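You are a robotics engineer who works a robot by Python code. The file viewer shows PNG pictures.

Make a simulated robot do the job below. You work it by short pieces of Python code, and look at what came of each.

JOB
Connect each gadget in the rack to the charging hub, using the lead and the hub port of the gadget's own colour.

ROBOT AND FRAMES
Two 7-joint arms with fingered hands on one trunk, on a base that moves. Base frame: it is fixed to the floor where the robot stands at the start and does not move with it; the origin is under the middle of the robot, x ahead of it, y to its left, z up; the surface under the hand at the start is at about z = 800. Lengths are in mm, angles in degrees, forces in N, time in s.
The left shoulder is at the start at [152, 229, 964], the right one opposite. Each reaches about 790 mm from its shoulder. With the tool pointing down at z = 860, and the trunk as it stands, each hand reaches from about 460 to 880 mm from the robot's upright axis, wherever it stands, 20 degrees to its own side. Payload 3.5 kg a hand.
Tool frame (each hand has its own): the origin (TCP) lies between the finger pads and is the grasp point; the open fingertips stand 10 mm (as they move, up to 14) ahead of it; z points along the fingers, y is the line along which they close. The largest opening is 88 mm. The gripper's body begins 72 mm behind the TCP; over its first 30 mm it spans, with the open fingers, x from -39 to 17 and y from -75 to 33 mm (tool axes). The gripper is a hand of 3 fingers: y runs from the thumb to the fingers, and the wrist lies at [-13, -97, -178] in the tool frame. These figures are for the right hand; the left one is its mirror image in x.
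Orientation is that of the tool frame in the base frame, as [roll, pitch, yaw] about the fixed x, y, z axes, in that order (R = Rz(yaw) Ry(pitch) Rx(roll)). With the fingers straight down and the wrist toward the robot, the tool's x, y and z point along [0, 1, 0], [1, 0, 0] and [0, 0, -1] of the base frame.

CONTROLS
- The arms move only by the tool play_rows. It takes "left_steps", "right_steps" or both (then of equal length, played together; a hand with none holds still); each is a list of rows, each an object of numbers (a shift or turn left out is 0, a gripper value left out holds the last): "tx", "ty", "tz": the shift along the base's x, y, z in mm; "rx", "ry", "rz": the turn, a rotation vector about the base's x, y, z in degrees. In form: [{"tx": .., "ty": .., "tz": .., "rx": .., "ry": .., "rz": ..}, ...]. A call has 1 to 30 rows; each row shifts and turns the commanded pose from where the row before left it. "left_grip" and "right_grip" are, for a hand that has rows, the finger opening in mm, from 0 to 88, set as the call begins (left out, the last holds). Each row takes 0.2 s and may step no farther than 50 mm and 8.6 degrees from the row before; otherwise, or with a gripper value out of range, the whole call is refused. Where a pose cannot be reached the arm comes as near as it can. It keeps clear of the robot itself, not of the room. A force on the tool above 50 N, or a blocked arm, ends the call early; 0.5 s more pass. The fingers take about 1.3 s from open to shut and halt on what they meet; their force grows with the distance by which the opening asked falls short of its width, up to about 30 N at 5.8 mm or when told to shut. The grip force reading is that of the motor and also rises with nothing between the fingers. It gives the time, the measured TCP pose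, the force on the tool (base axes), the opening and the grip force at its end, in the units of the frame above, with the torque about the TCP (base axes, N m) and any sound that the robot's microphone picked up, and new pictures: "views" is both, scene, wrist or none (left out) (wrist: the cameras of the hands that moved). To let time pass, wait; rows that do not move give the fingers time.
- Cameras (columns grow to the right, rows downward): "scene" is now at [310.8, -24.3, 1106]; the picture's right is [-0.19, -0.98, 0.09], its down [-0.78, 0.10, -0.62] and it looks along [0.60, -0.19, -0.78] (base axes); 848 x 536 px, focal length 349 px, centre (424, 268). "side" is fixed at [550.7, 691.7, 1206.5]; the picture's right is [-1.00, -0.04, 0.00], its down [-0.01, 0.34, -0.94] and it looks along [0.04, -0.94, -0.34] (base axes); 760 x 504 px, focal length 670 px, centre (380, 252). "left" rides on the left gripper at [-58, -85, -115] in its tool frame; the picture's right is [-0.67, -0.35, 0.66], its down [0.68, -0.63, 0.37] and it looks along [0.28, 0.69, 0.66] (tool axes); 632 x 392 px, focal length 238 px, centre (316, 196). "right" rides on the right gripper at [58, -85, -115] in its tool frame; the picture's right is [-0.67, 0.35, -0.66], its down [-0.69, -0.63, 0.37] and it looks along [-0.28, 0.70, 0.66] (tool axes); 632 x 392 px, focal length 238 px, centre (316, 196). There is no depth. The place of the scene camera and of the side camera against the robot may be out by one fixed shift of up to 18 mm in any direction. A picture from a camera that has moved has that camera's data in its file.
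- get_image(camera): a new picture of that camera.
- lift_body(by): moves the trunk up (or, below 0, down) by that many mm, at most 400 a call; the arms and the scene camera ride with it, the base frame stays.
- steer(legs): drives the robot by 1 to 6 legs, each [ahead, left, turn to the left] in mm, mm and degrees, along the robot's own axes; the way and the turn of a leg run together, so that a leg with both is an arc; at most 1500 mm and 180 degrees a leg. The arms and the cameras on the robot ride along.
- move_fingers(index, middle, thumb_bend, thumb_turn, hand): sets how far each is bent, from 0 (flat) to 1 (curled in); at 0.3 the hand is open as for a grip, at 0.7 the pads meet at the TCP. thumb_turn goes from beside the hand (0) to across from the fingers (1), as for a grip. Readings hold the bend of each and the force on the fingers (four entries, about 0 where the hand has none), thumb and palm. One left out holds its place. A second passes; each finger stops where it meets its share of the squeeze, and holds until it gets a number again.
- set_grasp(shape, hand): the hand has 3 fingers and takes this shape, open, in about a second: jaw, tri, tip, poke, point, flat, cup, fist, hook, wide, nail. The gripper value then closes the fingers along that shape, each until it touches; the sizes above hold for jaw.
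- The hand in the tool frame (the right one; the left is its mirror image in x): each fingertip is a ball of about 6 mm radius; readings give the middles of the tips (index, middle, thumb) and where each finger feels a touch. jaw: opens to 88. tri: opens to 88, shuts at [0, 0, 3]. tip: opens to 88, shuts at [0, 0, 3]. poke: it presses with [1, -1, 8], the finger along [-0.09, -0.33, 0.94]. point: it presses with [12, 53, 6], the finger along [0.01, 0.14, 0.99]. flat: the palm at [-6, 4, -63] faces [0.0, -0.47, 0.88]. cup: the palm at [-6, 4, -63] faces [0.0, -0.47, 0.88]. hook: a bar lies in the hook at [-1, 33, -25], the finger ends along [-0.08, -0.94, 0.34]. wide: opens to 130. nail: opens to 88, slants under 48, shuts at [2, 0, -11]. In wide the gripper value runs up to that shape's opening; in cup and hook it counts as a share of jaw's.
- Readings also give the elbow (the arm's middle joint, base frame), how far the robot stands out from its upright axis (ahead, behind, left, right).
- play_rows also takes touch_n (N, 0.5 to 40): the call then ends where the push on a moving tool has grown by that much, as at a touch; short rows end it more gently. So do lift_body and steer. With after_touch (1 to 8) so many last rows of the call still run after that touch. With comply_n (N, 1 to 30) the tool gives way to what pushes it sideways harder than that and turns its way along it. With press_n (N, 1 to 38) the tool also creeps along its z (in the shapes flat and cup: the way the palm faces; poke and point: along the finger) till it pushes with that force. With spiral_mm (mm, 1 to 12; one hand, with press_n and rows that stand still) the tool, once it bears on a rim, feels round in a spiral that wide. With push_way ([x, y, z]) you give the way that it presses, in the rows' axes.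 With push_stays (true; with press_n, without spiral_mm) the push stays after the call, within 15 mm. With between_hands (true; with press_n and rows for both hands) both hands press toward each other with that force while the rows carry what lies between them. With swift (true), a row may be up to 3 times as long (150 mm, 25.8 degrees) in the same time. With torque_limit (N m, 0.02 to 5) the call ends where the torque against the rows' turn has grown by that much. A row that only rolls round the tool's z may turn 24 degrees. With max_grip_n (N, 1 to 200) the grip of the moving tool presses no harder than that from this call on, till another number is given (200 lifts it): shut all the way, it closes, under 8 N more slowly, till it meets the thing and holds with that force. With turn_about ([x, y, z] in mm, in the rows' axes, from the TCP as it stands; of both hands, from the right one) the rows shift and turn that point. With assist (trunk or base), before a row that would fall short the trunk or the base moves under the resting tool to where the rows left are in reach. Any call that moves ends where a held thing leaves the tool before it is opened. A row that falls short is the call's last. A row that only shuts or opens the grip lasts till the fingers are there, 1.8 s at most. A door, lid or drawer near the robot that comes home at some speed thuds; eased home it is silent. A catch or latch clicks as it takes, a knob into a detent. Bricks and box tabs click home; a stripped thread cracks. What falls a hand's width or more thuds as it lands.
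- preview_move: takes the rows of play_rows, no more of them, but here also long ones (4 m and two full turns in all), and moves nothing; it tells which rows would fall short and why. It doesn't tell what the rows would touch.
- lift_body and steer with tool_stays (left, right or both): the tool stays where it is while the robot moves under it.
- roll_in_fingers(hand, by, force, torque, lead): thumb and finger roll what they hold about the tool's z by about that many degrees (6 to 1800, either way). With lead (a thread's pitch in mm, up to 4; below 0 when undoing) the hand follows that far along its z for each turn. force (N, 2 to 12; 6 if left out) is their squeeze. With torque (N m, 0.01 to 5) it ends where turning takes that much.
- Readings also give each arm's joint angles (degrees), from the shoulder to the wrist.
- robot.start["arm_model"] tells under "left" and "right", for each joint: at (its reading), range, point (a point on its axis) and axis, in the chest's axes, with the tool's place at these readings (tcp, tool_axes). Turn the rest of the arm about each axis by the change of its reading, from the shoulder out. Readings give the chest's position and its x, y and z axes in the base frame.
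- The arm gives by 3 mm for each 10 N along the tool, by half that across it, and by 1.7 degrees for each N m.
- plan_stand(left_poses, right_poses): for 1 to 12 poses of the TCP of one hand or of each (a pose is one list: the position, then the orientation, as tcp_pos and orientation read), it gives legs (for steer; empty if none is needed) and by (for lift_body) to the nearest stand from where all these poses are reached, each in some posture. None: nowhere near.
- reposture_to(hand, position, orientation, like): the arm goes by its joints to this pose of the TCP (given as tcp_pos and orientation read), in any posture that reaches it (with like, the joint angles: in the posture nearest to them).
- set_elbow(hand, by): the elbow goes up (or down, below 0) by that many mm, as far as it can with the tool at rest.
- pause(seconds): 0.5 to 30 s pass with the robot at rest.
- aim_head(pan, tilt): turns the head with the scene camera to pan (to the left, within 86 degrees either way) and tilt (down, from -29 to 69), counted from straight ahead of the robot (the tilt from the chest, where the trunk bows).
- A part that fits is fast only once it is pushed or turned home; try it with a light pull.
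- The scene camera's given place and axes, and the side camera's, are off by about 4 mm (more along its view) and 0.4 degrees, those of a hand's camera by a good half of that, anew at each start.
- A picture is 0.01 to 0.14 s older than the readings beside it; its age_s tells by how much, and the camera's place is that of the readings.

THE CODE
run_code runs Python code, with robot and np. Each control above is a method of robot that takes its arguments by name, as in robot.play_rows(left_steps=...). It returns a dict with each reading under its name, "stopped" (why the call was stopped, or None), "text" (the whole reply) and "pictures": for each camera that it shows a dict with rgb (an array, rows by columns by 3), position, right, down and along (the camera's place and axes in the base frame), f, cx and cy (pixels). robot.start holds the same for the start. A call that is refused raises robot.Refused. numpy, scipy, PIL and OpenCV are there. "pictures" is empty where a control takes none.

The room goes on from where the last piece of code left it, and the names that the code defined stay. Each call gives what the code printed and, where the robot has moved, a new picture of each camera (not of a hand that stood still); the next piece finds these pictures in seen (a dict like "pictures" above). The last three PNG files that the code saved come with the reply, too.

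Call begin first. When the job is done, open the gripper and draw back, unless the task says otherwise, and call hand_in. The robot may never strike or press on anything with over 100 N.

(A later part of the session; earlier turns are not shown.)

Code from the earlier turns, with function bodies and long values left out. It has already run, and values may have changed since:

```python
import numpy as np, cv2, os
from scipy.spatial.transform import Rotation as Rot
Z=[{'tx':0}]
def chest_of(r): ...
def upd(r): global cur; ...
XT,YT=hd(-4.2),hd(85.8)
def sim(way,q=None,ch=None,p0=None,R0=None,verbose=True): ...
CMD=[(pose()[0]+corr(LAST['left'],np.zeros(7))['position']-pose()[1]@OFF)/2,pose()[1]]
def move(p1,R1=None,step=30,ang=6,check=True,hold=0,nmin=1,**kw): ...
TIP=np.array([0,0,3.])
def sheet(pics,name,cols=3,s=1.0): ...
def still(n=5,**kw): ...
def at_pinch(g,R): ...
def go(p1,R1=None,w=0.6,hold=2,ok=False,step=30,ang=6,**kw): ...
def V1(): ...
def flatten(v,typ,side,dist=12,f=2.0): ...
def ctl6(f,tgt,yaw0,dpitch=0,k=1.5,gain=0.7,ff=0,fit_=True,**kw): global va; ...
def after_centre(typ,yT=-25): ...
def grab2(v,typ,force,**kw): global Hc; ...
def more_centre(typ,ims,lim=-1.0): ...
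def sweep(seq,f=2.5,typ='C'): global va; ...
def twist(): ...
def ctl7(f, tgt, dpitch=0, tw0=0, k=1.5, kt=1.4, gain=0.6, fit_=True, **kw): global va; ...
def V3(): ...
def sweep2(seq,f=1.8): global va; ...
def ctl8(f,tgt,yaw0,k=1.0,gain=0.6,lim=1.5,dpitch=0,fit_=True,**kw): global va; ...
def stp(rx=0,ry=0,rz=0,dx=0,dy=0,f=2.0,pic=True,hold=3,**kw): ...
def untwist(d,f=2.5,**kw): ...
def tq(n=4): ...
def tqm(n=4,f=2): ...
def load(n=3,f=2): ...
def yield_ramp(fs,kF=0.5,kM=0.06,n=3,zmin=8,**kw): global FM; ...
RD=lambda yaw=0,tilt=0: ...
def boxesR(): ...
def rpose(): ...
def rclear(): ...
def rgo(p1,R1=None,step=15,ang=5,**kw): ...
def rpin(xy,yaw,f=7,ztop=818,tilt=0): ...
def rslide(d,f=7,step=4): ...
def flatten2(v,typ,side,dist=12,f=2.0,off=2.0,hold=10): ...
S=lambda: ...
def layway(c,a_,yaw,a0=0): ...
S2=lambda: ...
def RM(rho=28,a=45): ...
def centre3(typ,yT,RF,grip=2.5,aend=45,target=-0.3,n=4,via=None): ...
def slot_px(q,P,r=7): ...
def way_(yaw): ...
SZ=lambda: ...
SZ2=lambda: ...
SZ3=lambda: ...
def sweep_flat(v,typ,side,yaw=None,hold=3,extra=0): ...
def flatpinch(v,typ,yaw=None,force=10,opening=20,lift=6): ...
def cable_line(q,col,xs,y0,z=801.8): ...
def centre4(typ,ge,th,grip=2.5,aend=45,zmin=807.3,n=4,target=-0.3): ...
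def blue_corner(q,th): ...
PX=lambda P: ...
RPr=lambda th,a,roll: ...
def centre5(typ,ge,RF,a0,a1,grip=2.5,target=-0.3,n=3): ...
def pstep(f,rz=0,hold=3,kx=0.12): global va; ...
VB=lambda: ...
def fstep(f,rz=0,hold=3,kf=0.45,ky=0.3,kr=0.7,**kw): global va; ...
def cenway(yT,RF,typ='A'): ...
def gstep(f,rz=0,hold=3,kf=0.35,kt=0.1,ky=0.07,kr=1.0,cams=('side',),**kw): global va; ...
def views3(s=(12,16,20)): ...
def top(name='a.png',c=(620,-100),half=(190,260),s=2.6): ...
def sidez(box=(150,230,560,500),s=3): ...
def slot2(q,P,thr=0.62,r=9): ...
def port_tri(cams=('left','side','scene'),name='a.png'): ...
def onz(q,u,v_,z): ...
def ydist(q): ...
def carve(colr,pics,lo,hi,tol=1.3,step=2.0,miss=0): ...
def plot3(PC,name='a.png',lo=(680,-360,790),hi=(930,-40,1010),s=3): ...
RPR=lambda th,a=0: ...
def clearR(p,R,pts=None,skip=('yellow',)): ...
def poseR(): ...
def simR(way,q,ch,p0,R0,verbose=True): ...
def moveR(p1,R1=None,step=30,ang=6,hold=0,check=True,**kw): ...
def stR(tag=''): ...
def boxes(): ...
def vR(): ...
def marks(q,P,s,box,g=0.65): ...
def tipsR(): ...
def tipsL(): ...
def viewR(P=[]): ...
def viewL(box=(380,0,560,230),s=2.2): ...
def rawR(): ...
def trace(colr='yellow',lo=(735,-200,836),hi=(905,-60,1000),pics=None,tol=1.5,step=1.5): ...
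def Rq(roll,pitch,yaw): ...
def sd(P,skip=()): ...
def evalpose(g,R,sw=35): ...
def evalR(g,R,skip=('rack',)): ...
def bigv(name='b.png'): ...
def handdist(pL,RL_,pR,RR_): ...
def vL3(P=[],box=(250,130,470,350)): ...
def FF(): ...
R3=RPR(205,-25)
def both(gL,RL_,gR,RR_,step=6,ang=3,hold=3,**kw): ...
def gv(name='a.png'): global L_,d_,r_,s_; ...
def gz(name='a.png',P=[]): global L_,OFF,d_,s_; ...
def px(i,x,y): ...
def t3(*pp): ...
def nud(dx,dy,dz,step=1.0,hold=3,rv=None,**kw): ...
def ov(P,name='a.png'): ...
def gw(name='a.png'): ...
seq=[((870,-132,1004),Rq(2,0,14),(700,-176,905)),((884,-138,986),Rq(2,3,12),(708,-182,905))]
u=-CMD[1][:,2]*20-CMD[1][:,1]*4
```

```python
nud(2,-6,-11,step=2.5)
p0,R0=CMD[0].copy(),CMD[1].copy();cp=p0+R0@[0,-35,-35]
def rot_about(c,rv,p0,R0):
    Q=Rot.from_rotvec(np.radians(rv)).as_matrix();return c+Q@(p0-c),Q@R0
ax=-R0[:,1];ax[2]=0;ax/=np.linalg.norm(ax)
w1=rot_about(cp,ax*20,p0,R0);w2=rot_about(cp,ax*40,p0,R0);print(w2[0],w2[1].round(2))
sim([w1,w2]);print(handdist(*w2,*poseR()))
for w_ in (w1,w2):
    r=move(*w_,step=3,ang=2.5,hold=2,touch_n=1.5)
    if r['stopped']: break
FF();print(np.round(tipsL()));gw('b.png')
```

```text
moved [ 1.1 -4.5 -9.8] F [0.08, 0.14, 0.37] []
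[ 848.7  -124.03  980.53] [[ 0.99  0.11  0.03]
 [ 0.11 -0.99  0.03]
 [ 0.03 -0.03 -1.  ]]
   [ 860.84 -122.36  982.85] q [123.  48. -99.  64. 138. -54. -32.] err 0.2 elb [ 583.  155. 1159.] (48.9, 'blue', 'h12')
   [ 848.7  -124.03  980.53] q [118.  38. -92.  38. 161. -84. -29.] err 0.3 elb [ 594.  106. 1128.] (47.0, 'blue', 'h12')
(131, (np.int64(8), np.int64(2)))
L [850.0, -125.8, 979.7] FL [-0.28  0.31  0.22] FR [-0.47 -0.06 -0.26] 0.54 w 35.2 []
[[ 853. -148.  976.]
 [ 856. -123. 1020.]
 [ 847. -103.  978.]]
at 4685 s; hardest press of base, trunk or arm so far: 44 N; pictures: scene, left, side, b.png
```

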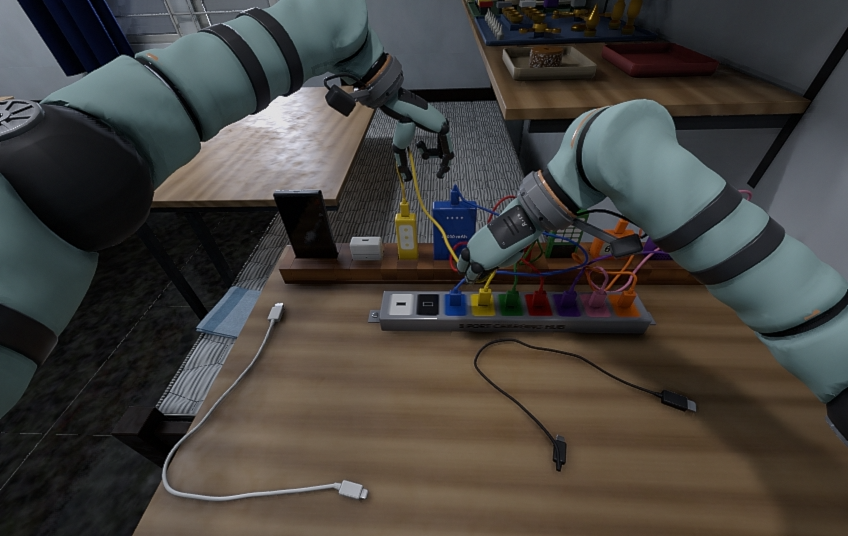

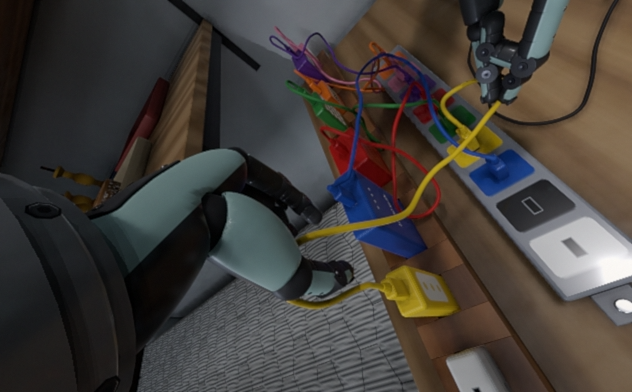

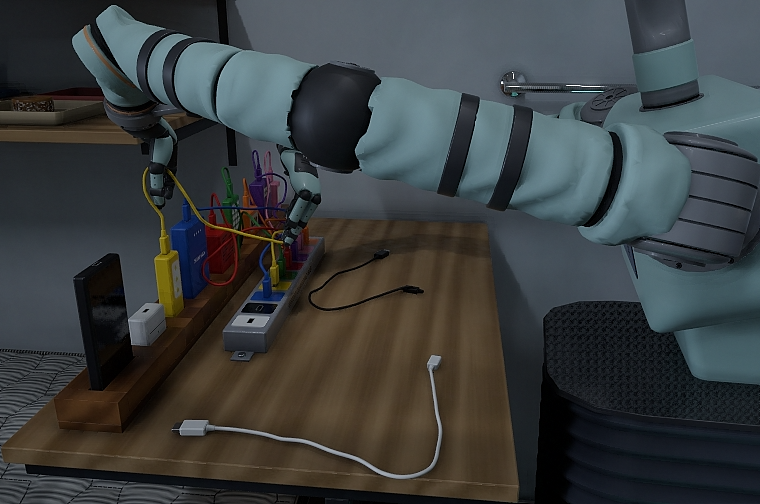

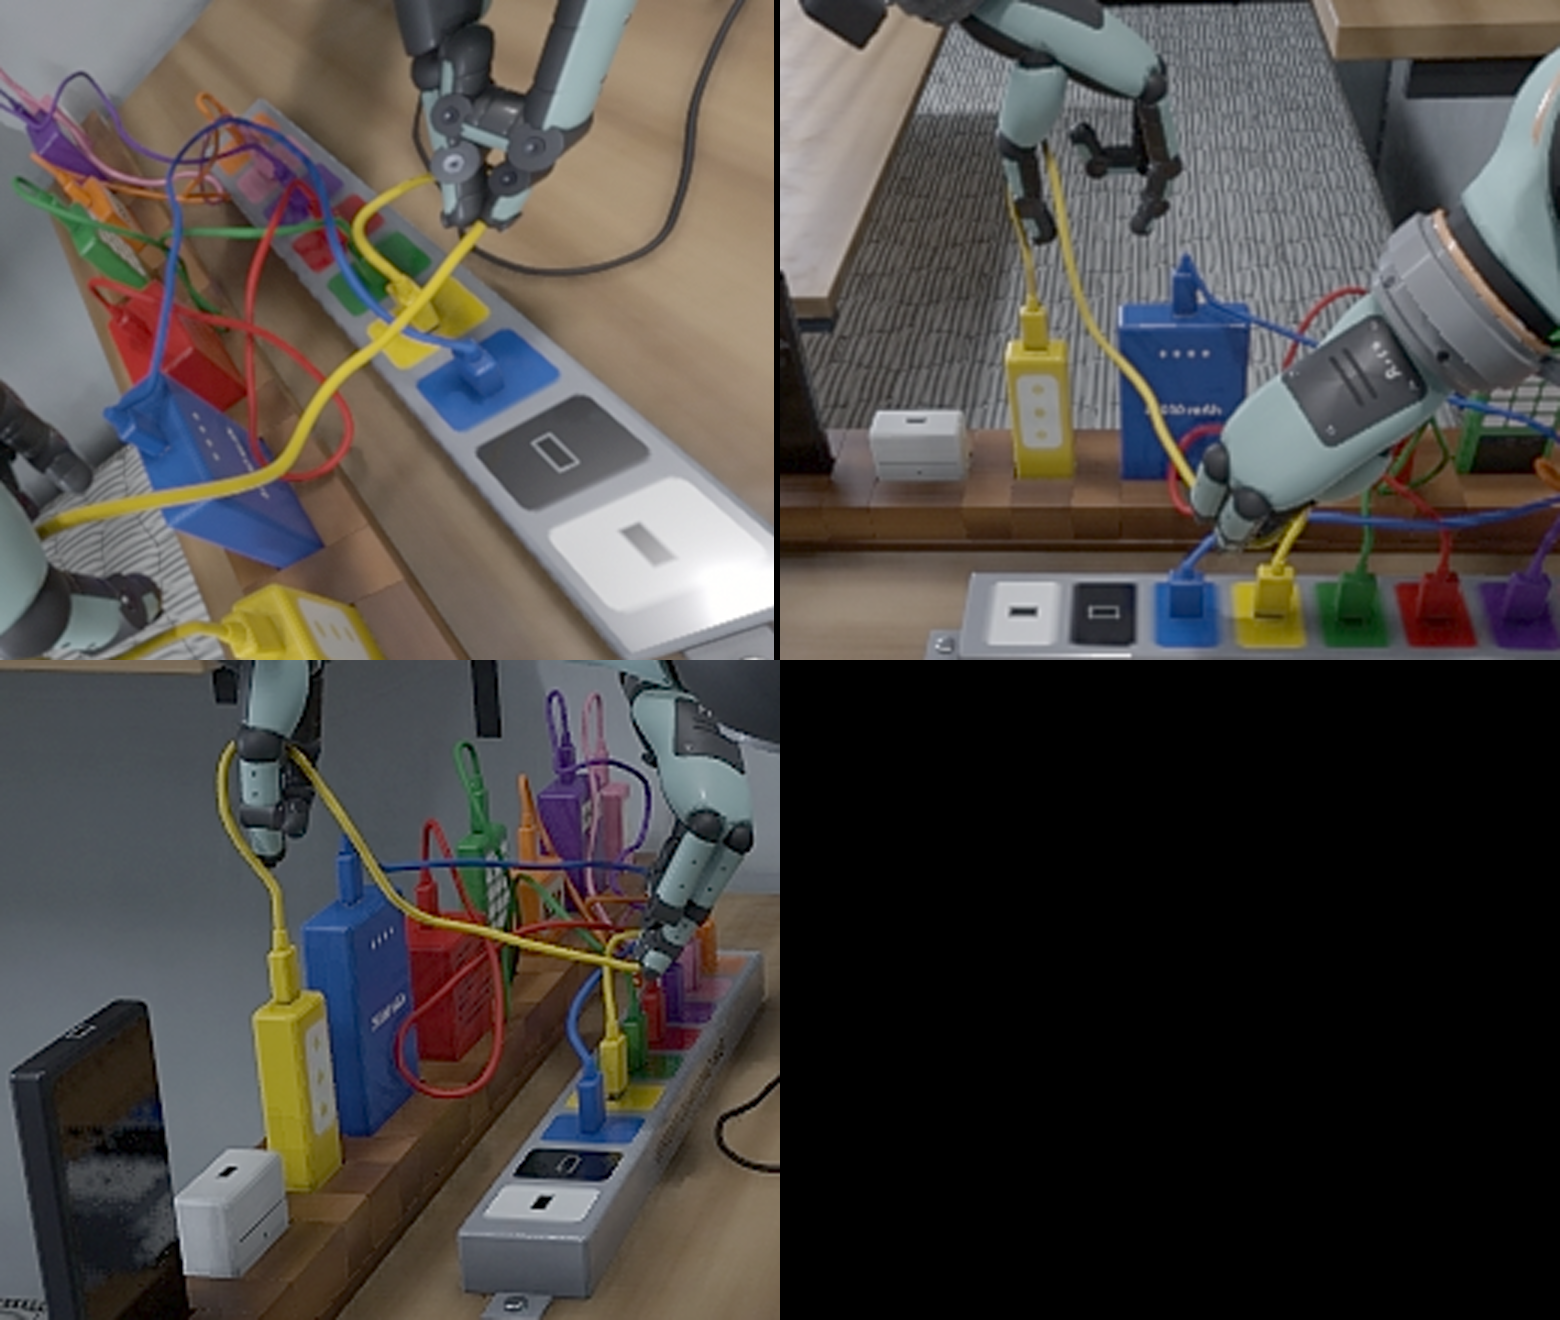

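```python
nud(0,9,4,step=2,touch_n=1.2);nud(0,3,10,step=2,touch_n=1.2);gw('b.png')
```

```text
moved [-1.5  9.3  4.9] F [0.0, 0.16, 0.21] []
moved [0.8 4.5 9.6] F [0.04, 0.15, 0.03] []
at 4693 s; hardest press of base, trunk or arm so far: 44 N; pictures: scene, left, side, b.png
```

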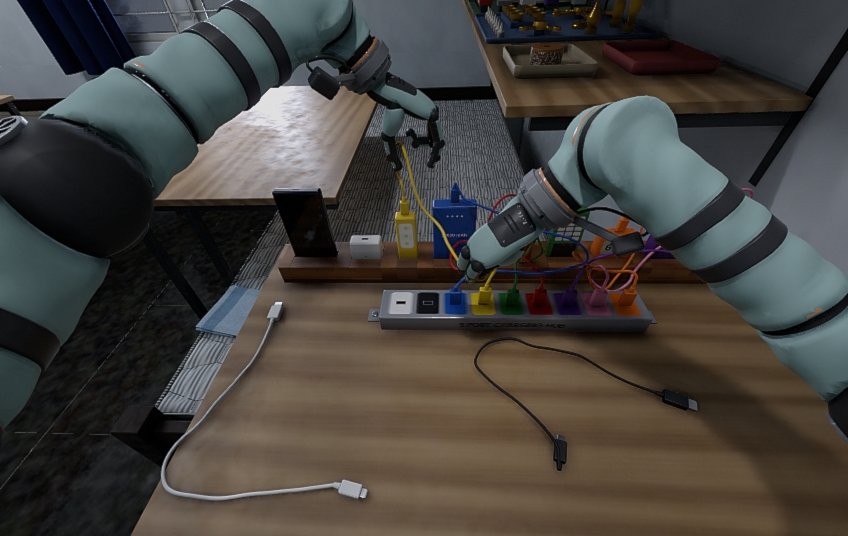

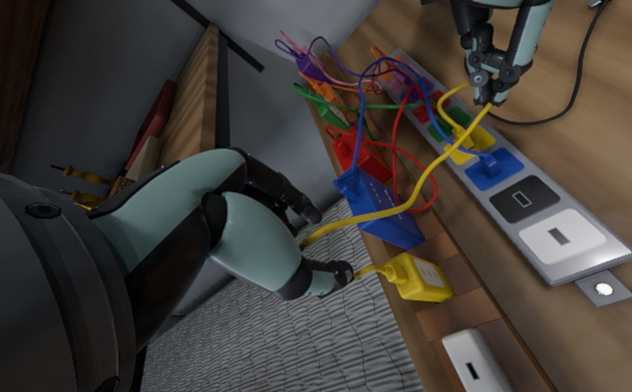

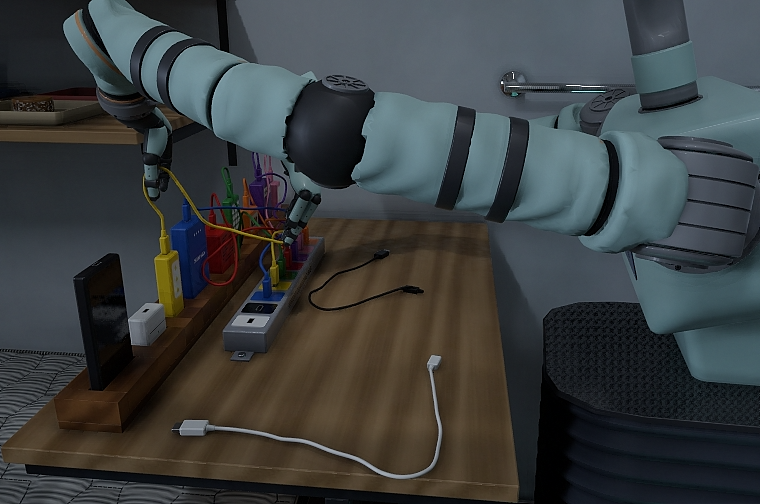

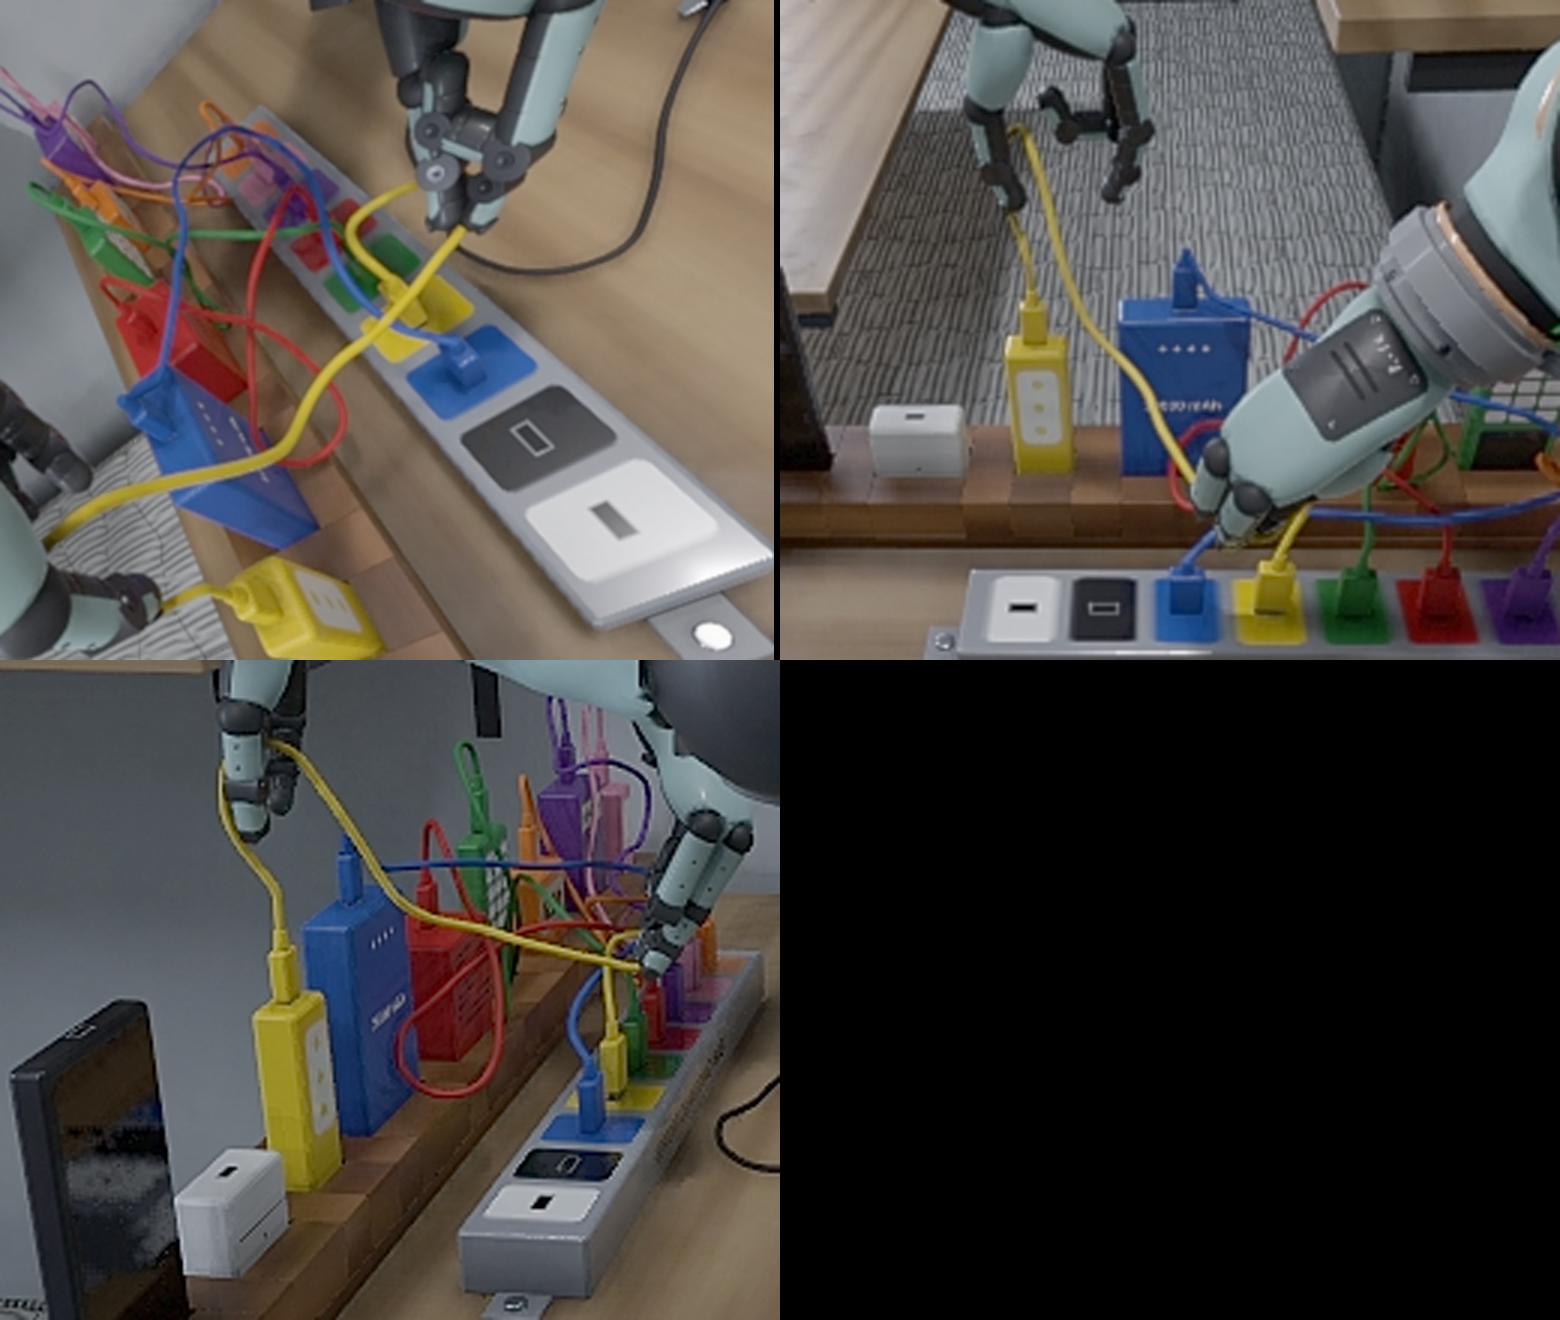

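```python
still(3,left_grip=46)
nud(-2,2,14,step=2,touch_n=1.2);gw('a.png');
r=nud(-6,2,16,step=2,touch_n=1.2);gw('b.png')
```

```text
moved [-2.   1.3 14.3] F [-0.15, 0.06, 0.04] []
moved [-7.4  5.  15.9] F [-0.03, -0.15, -0.13] []
at 4702 s; hardest press of base, trunk or arm so far: 44 N; pictures: scene, left, side, a.png, b.png
```

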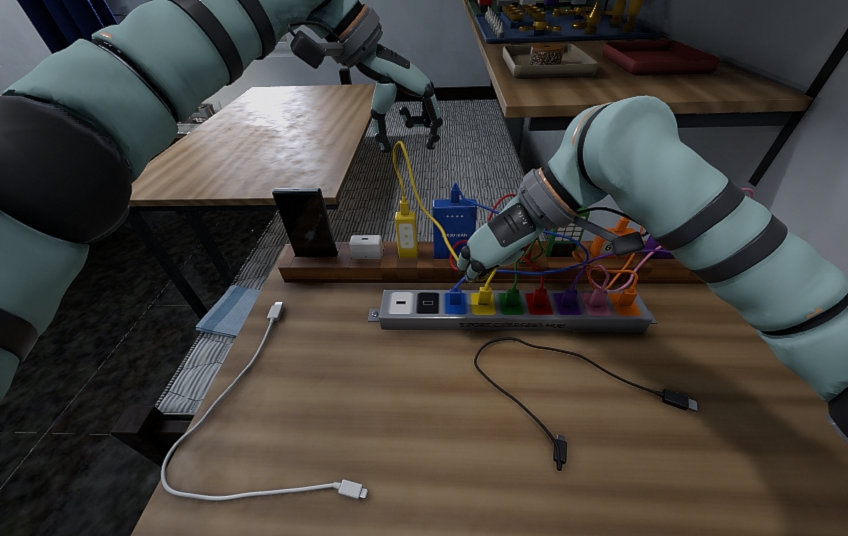

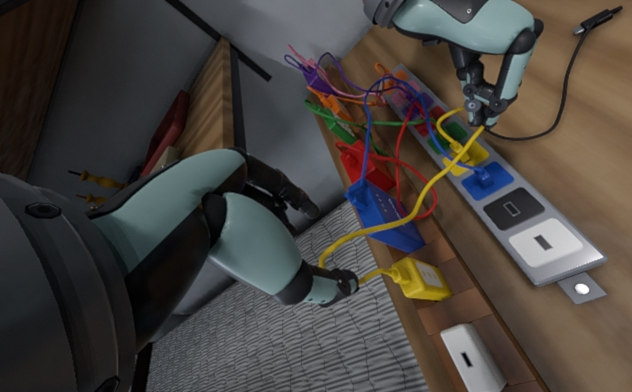

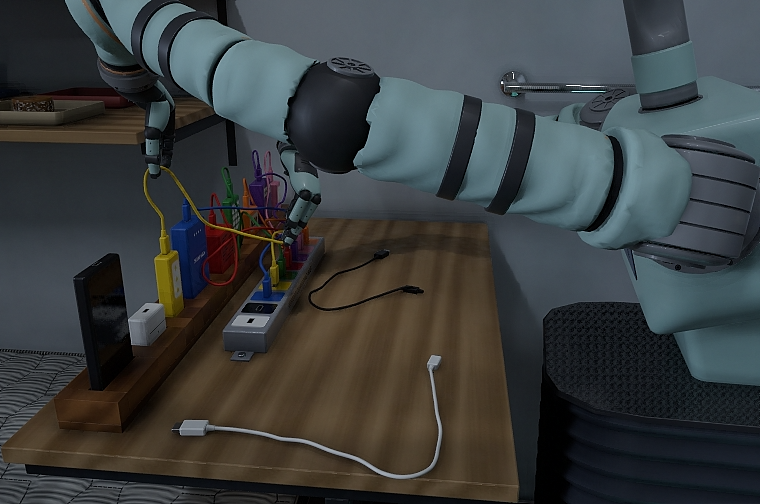

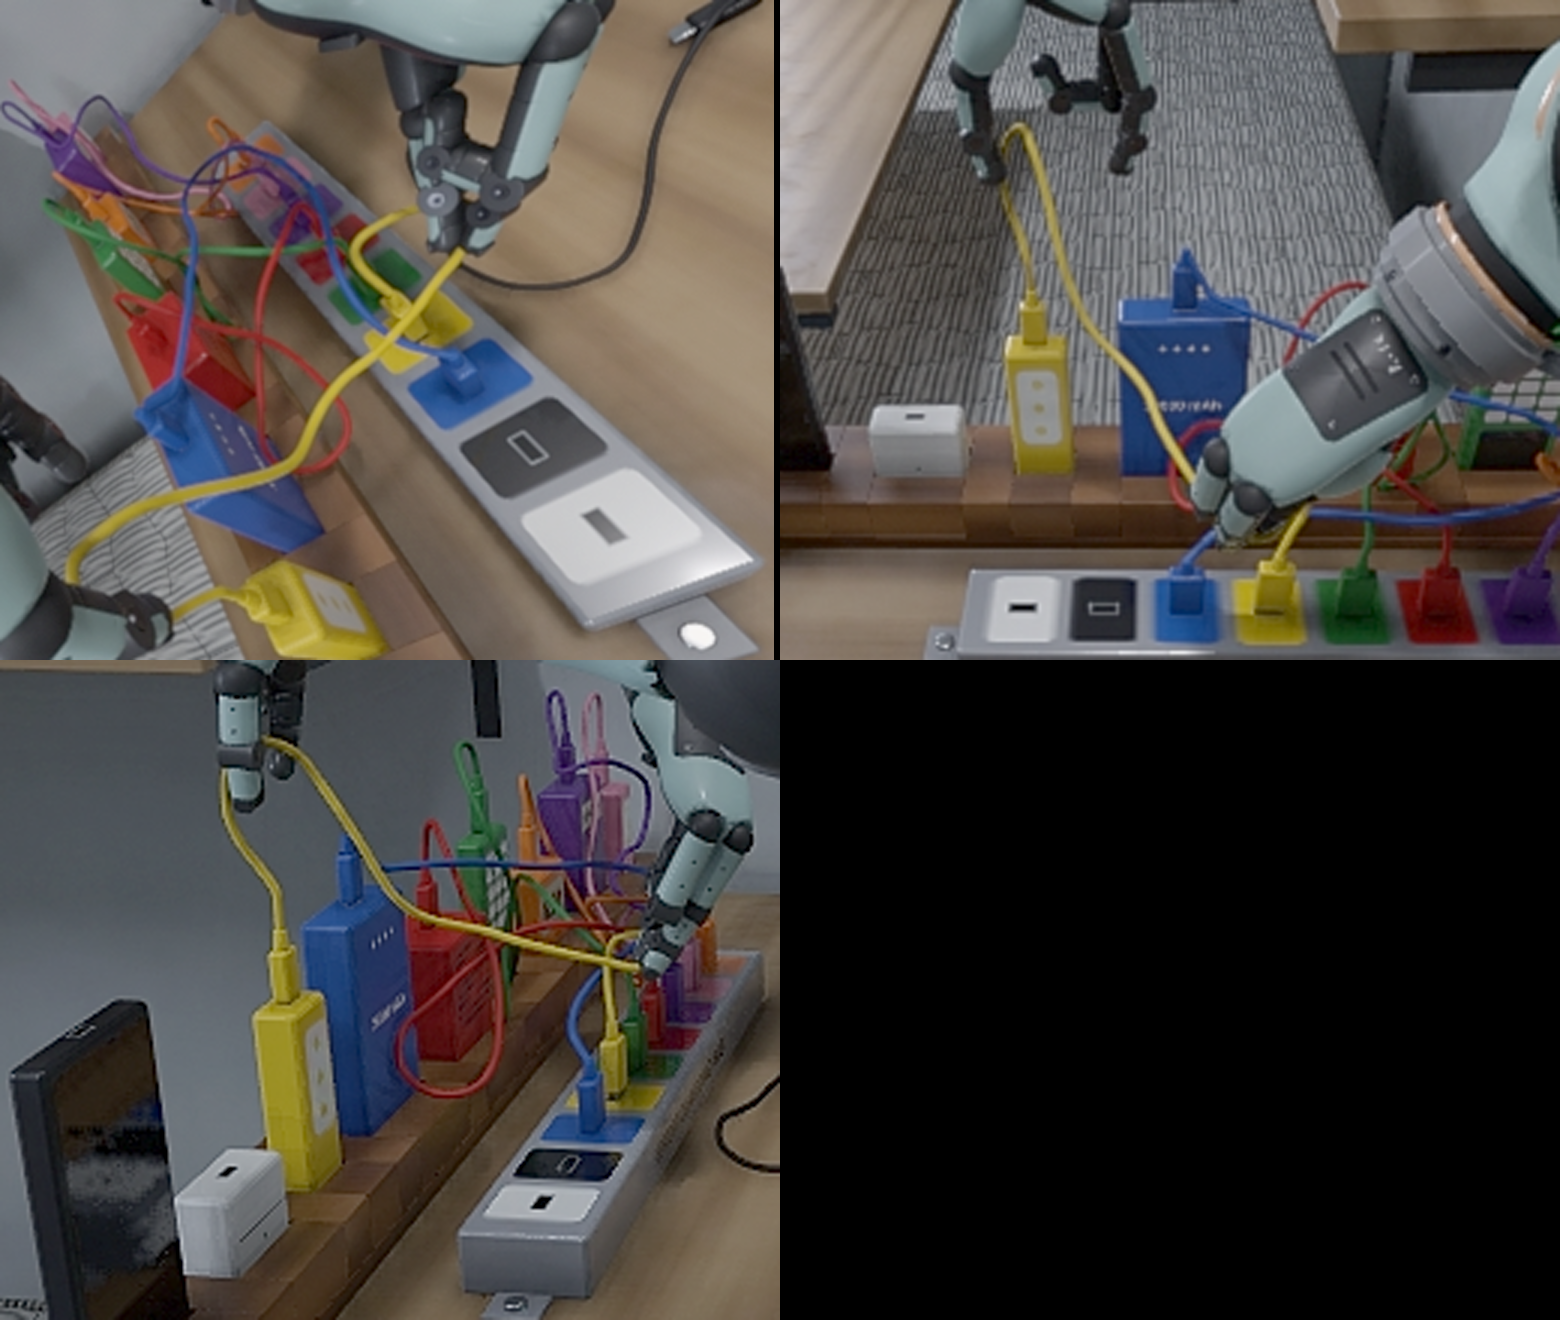

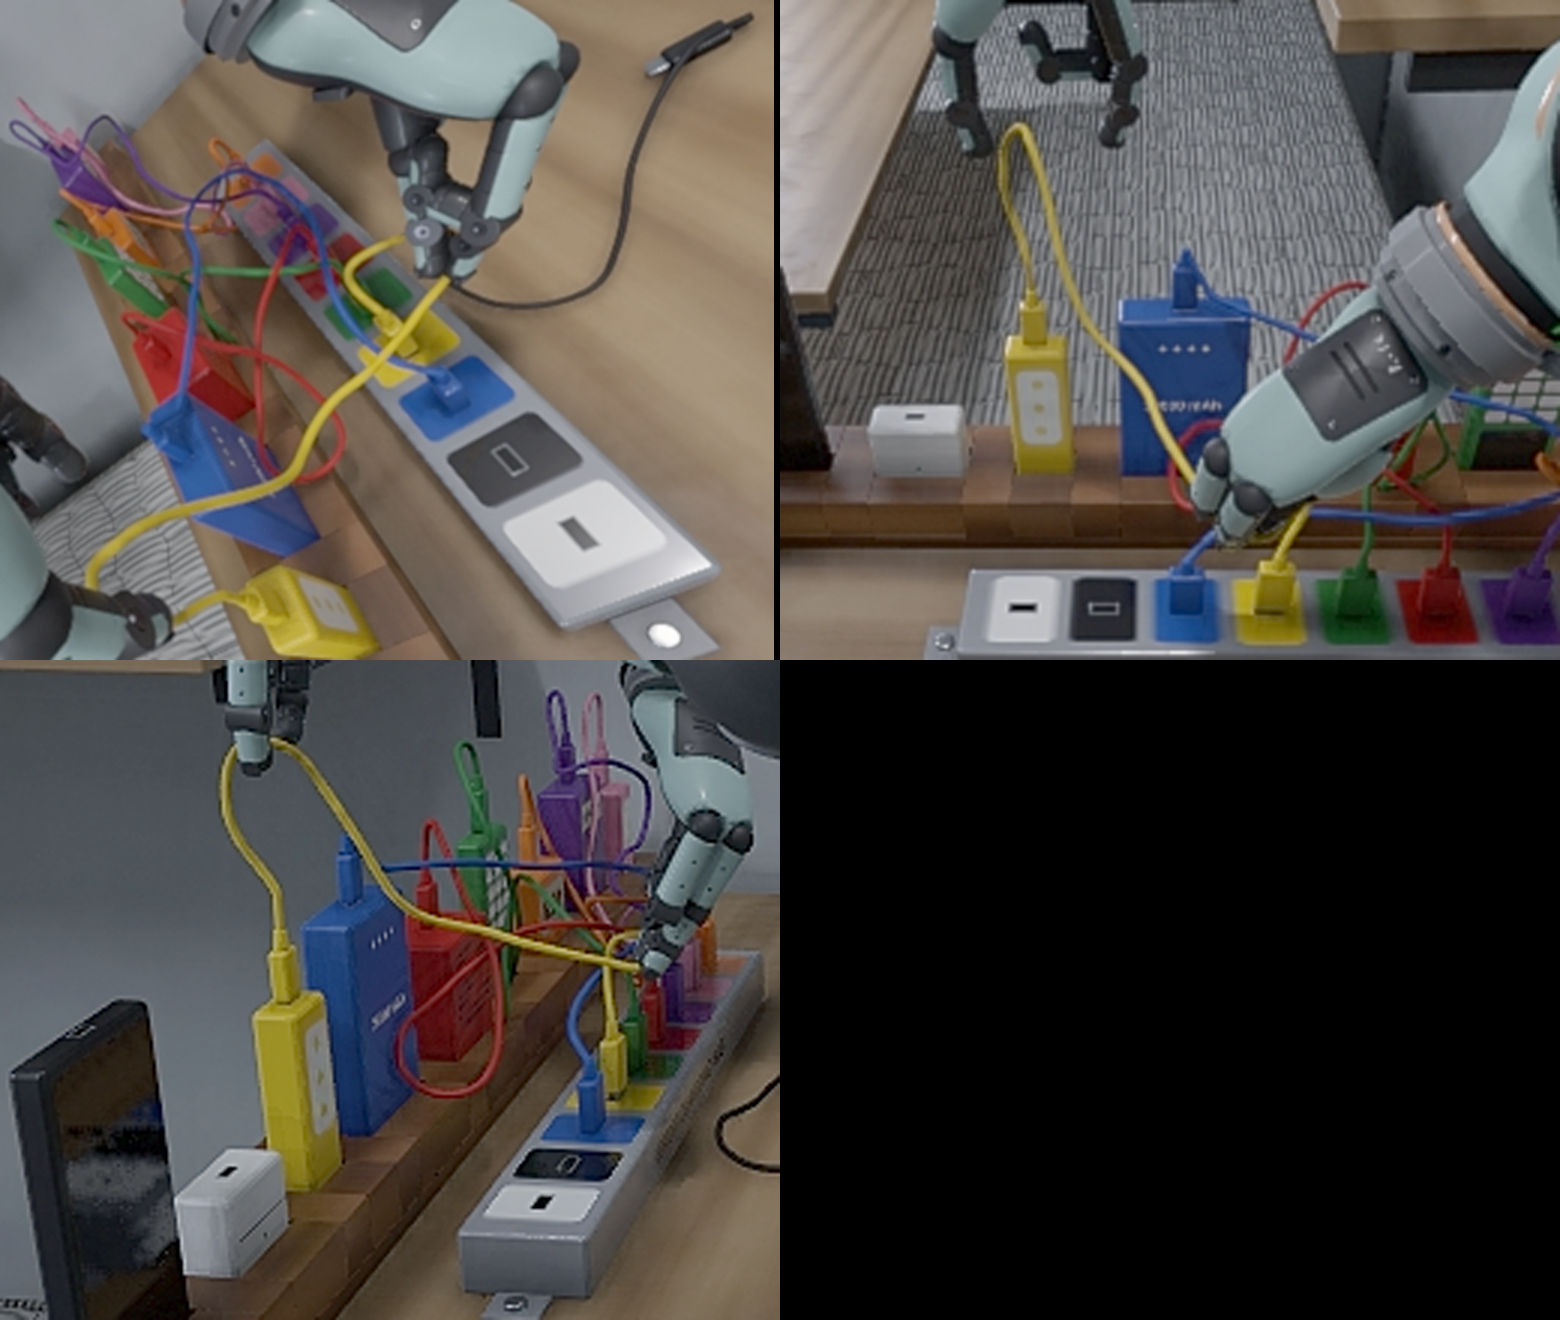

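```python
nud(0,3,40,step=5,touch_n=1.5)
go(*at_pinch((790,30,1090),Rq(0,22,5)),touch_n=3,left_grip=22)
R4=RPR(215,-25)
print(simR([(np.array(g)-R4@TIP,R4) for g in [(725,-205,925),(745,-235,925)]],cur['right_joint angles'],chest_of(cur),*poseR()))
for g in [(725,-205,925),(745,-235,925)]:
    r=moveR(np.array(g)-R4@TIP,R4,step=4,hold=2,touch_n=1.2);stR()
    if r['stopped']: break
gw('b.png')
```

```text
moved [ 1.  -0.1 38.6] F [0.04, 0.03, -0.17] []
   [ 724. -206.  928.] q [  87.   34.  -35.   72.  137. -110.  -54.] err 0.0 elb [ 497. -453.  983.] (81.6, 'red', 'h11')
   [ 744. -236.  928.] q [  89.   35.  -35.   64.  140. -114.  -59.] err 0.0 elb [ 499. -453.  992.] (63.9, 'red', 'h11')
(array([  89.05,   34.82,  -34.71,   64.45,  140.3 , -113.79,  -58.51]), np.float64(0.028901864655614954), (63.9, 'red', 'h11'), np.float64(23.70122060835743))
 R [723.9, -203.7, 927.6] dev [-0.1  2.  -0.1] q [  88   34  -35   73  138 -110  -53] elb [ 495. -455.  986.] (81.7, 'red', 'h11') F [-0.1, 0.22, -0.09] w 0.0 []
 R [743.9, -233.9, 928.2] dev [-0.1  1.8  0.5] q [  89   35  -35   66  140 -114  -57] elb [ 497. -453.  990.] (64.3, 'red', 'h11') F [-0.18, 0.17, 0.08] w 0.0 []
at 4719 s; hardest press of base, trunk or arm so far: 44 N; pictures: scene, right, left, side, b.png
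```

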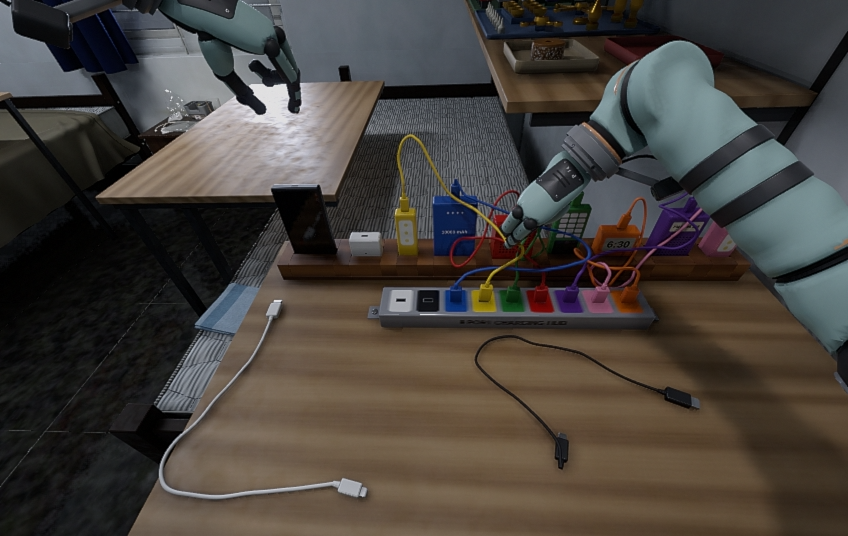

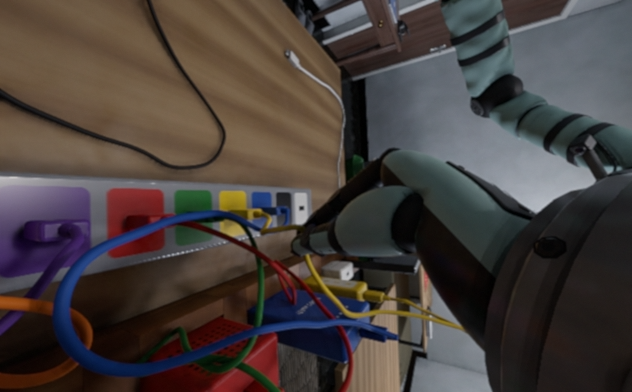

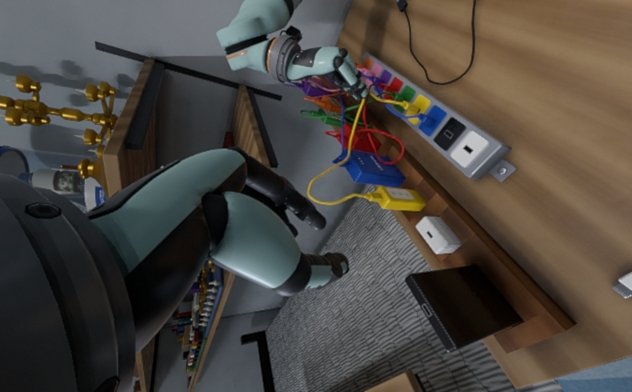

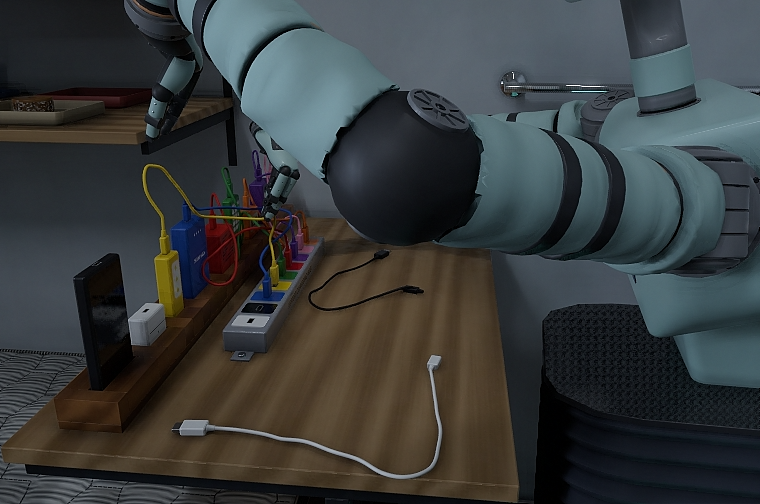

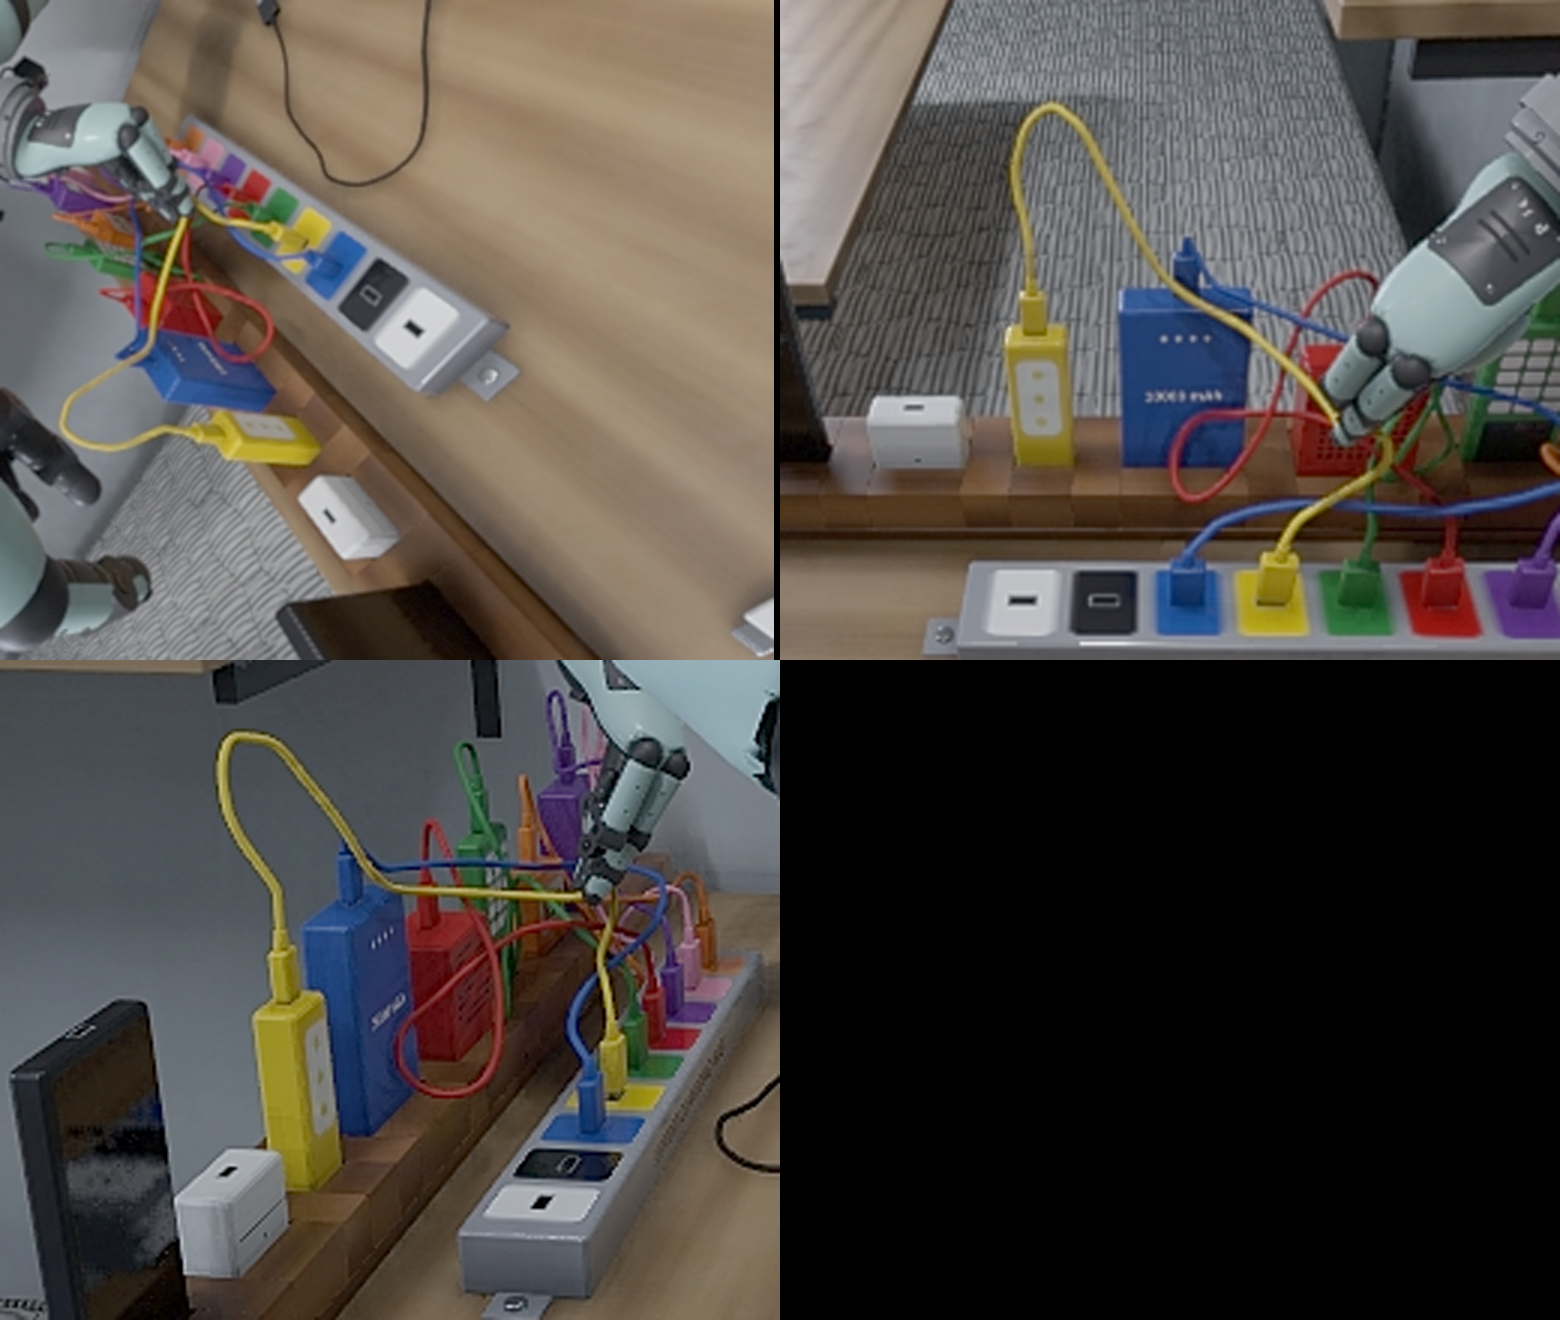

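```python
R4=RPR(218,-18)
r=moveR(np.array((750,-238,912.))-R4@TIP,R4,step=4,ang=2,hold=2,touch_n=1.2);stR()
r=upd(robot.play_rows(right_steps=Z*7,right_grip=32));stR()
sheet(viewR(),'a.png',3,1);gw('b.png')
```

```text
R [747.8, -237.1, 915.7] dev [-1.5  1.5  0.8] q [  94   31  -39   54  146 -123  -57] elb [ 509. -429. 1012.] (51.7, 'red', 'h11') F [0.03, -0.51, 0.33] w 0.0 []
 R [747.9, -237.0, 915.7] dev [-1.4  1.6  0.8] q [  94   31  -39   54  146 -122  -57] elb [ 509. -429. 1012.] (51.6, 'red', 'h11') F [-0.1, 0.18, -0.05] w 33.4 []
at 4723 s; hardest press of base, trunk or arm so far: 44 N; pictures: scene, right, side, a.png, b.png
```

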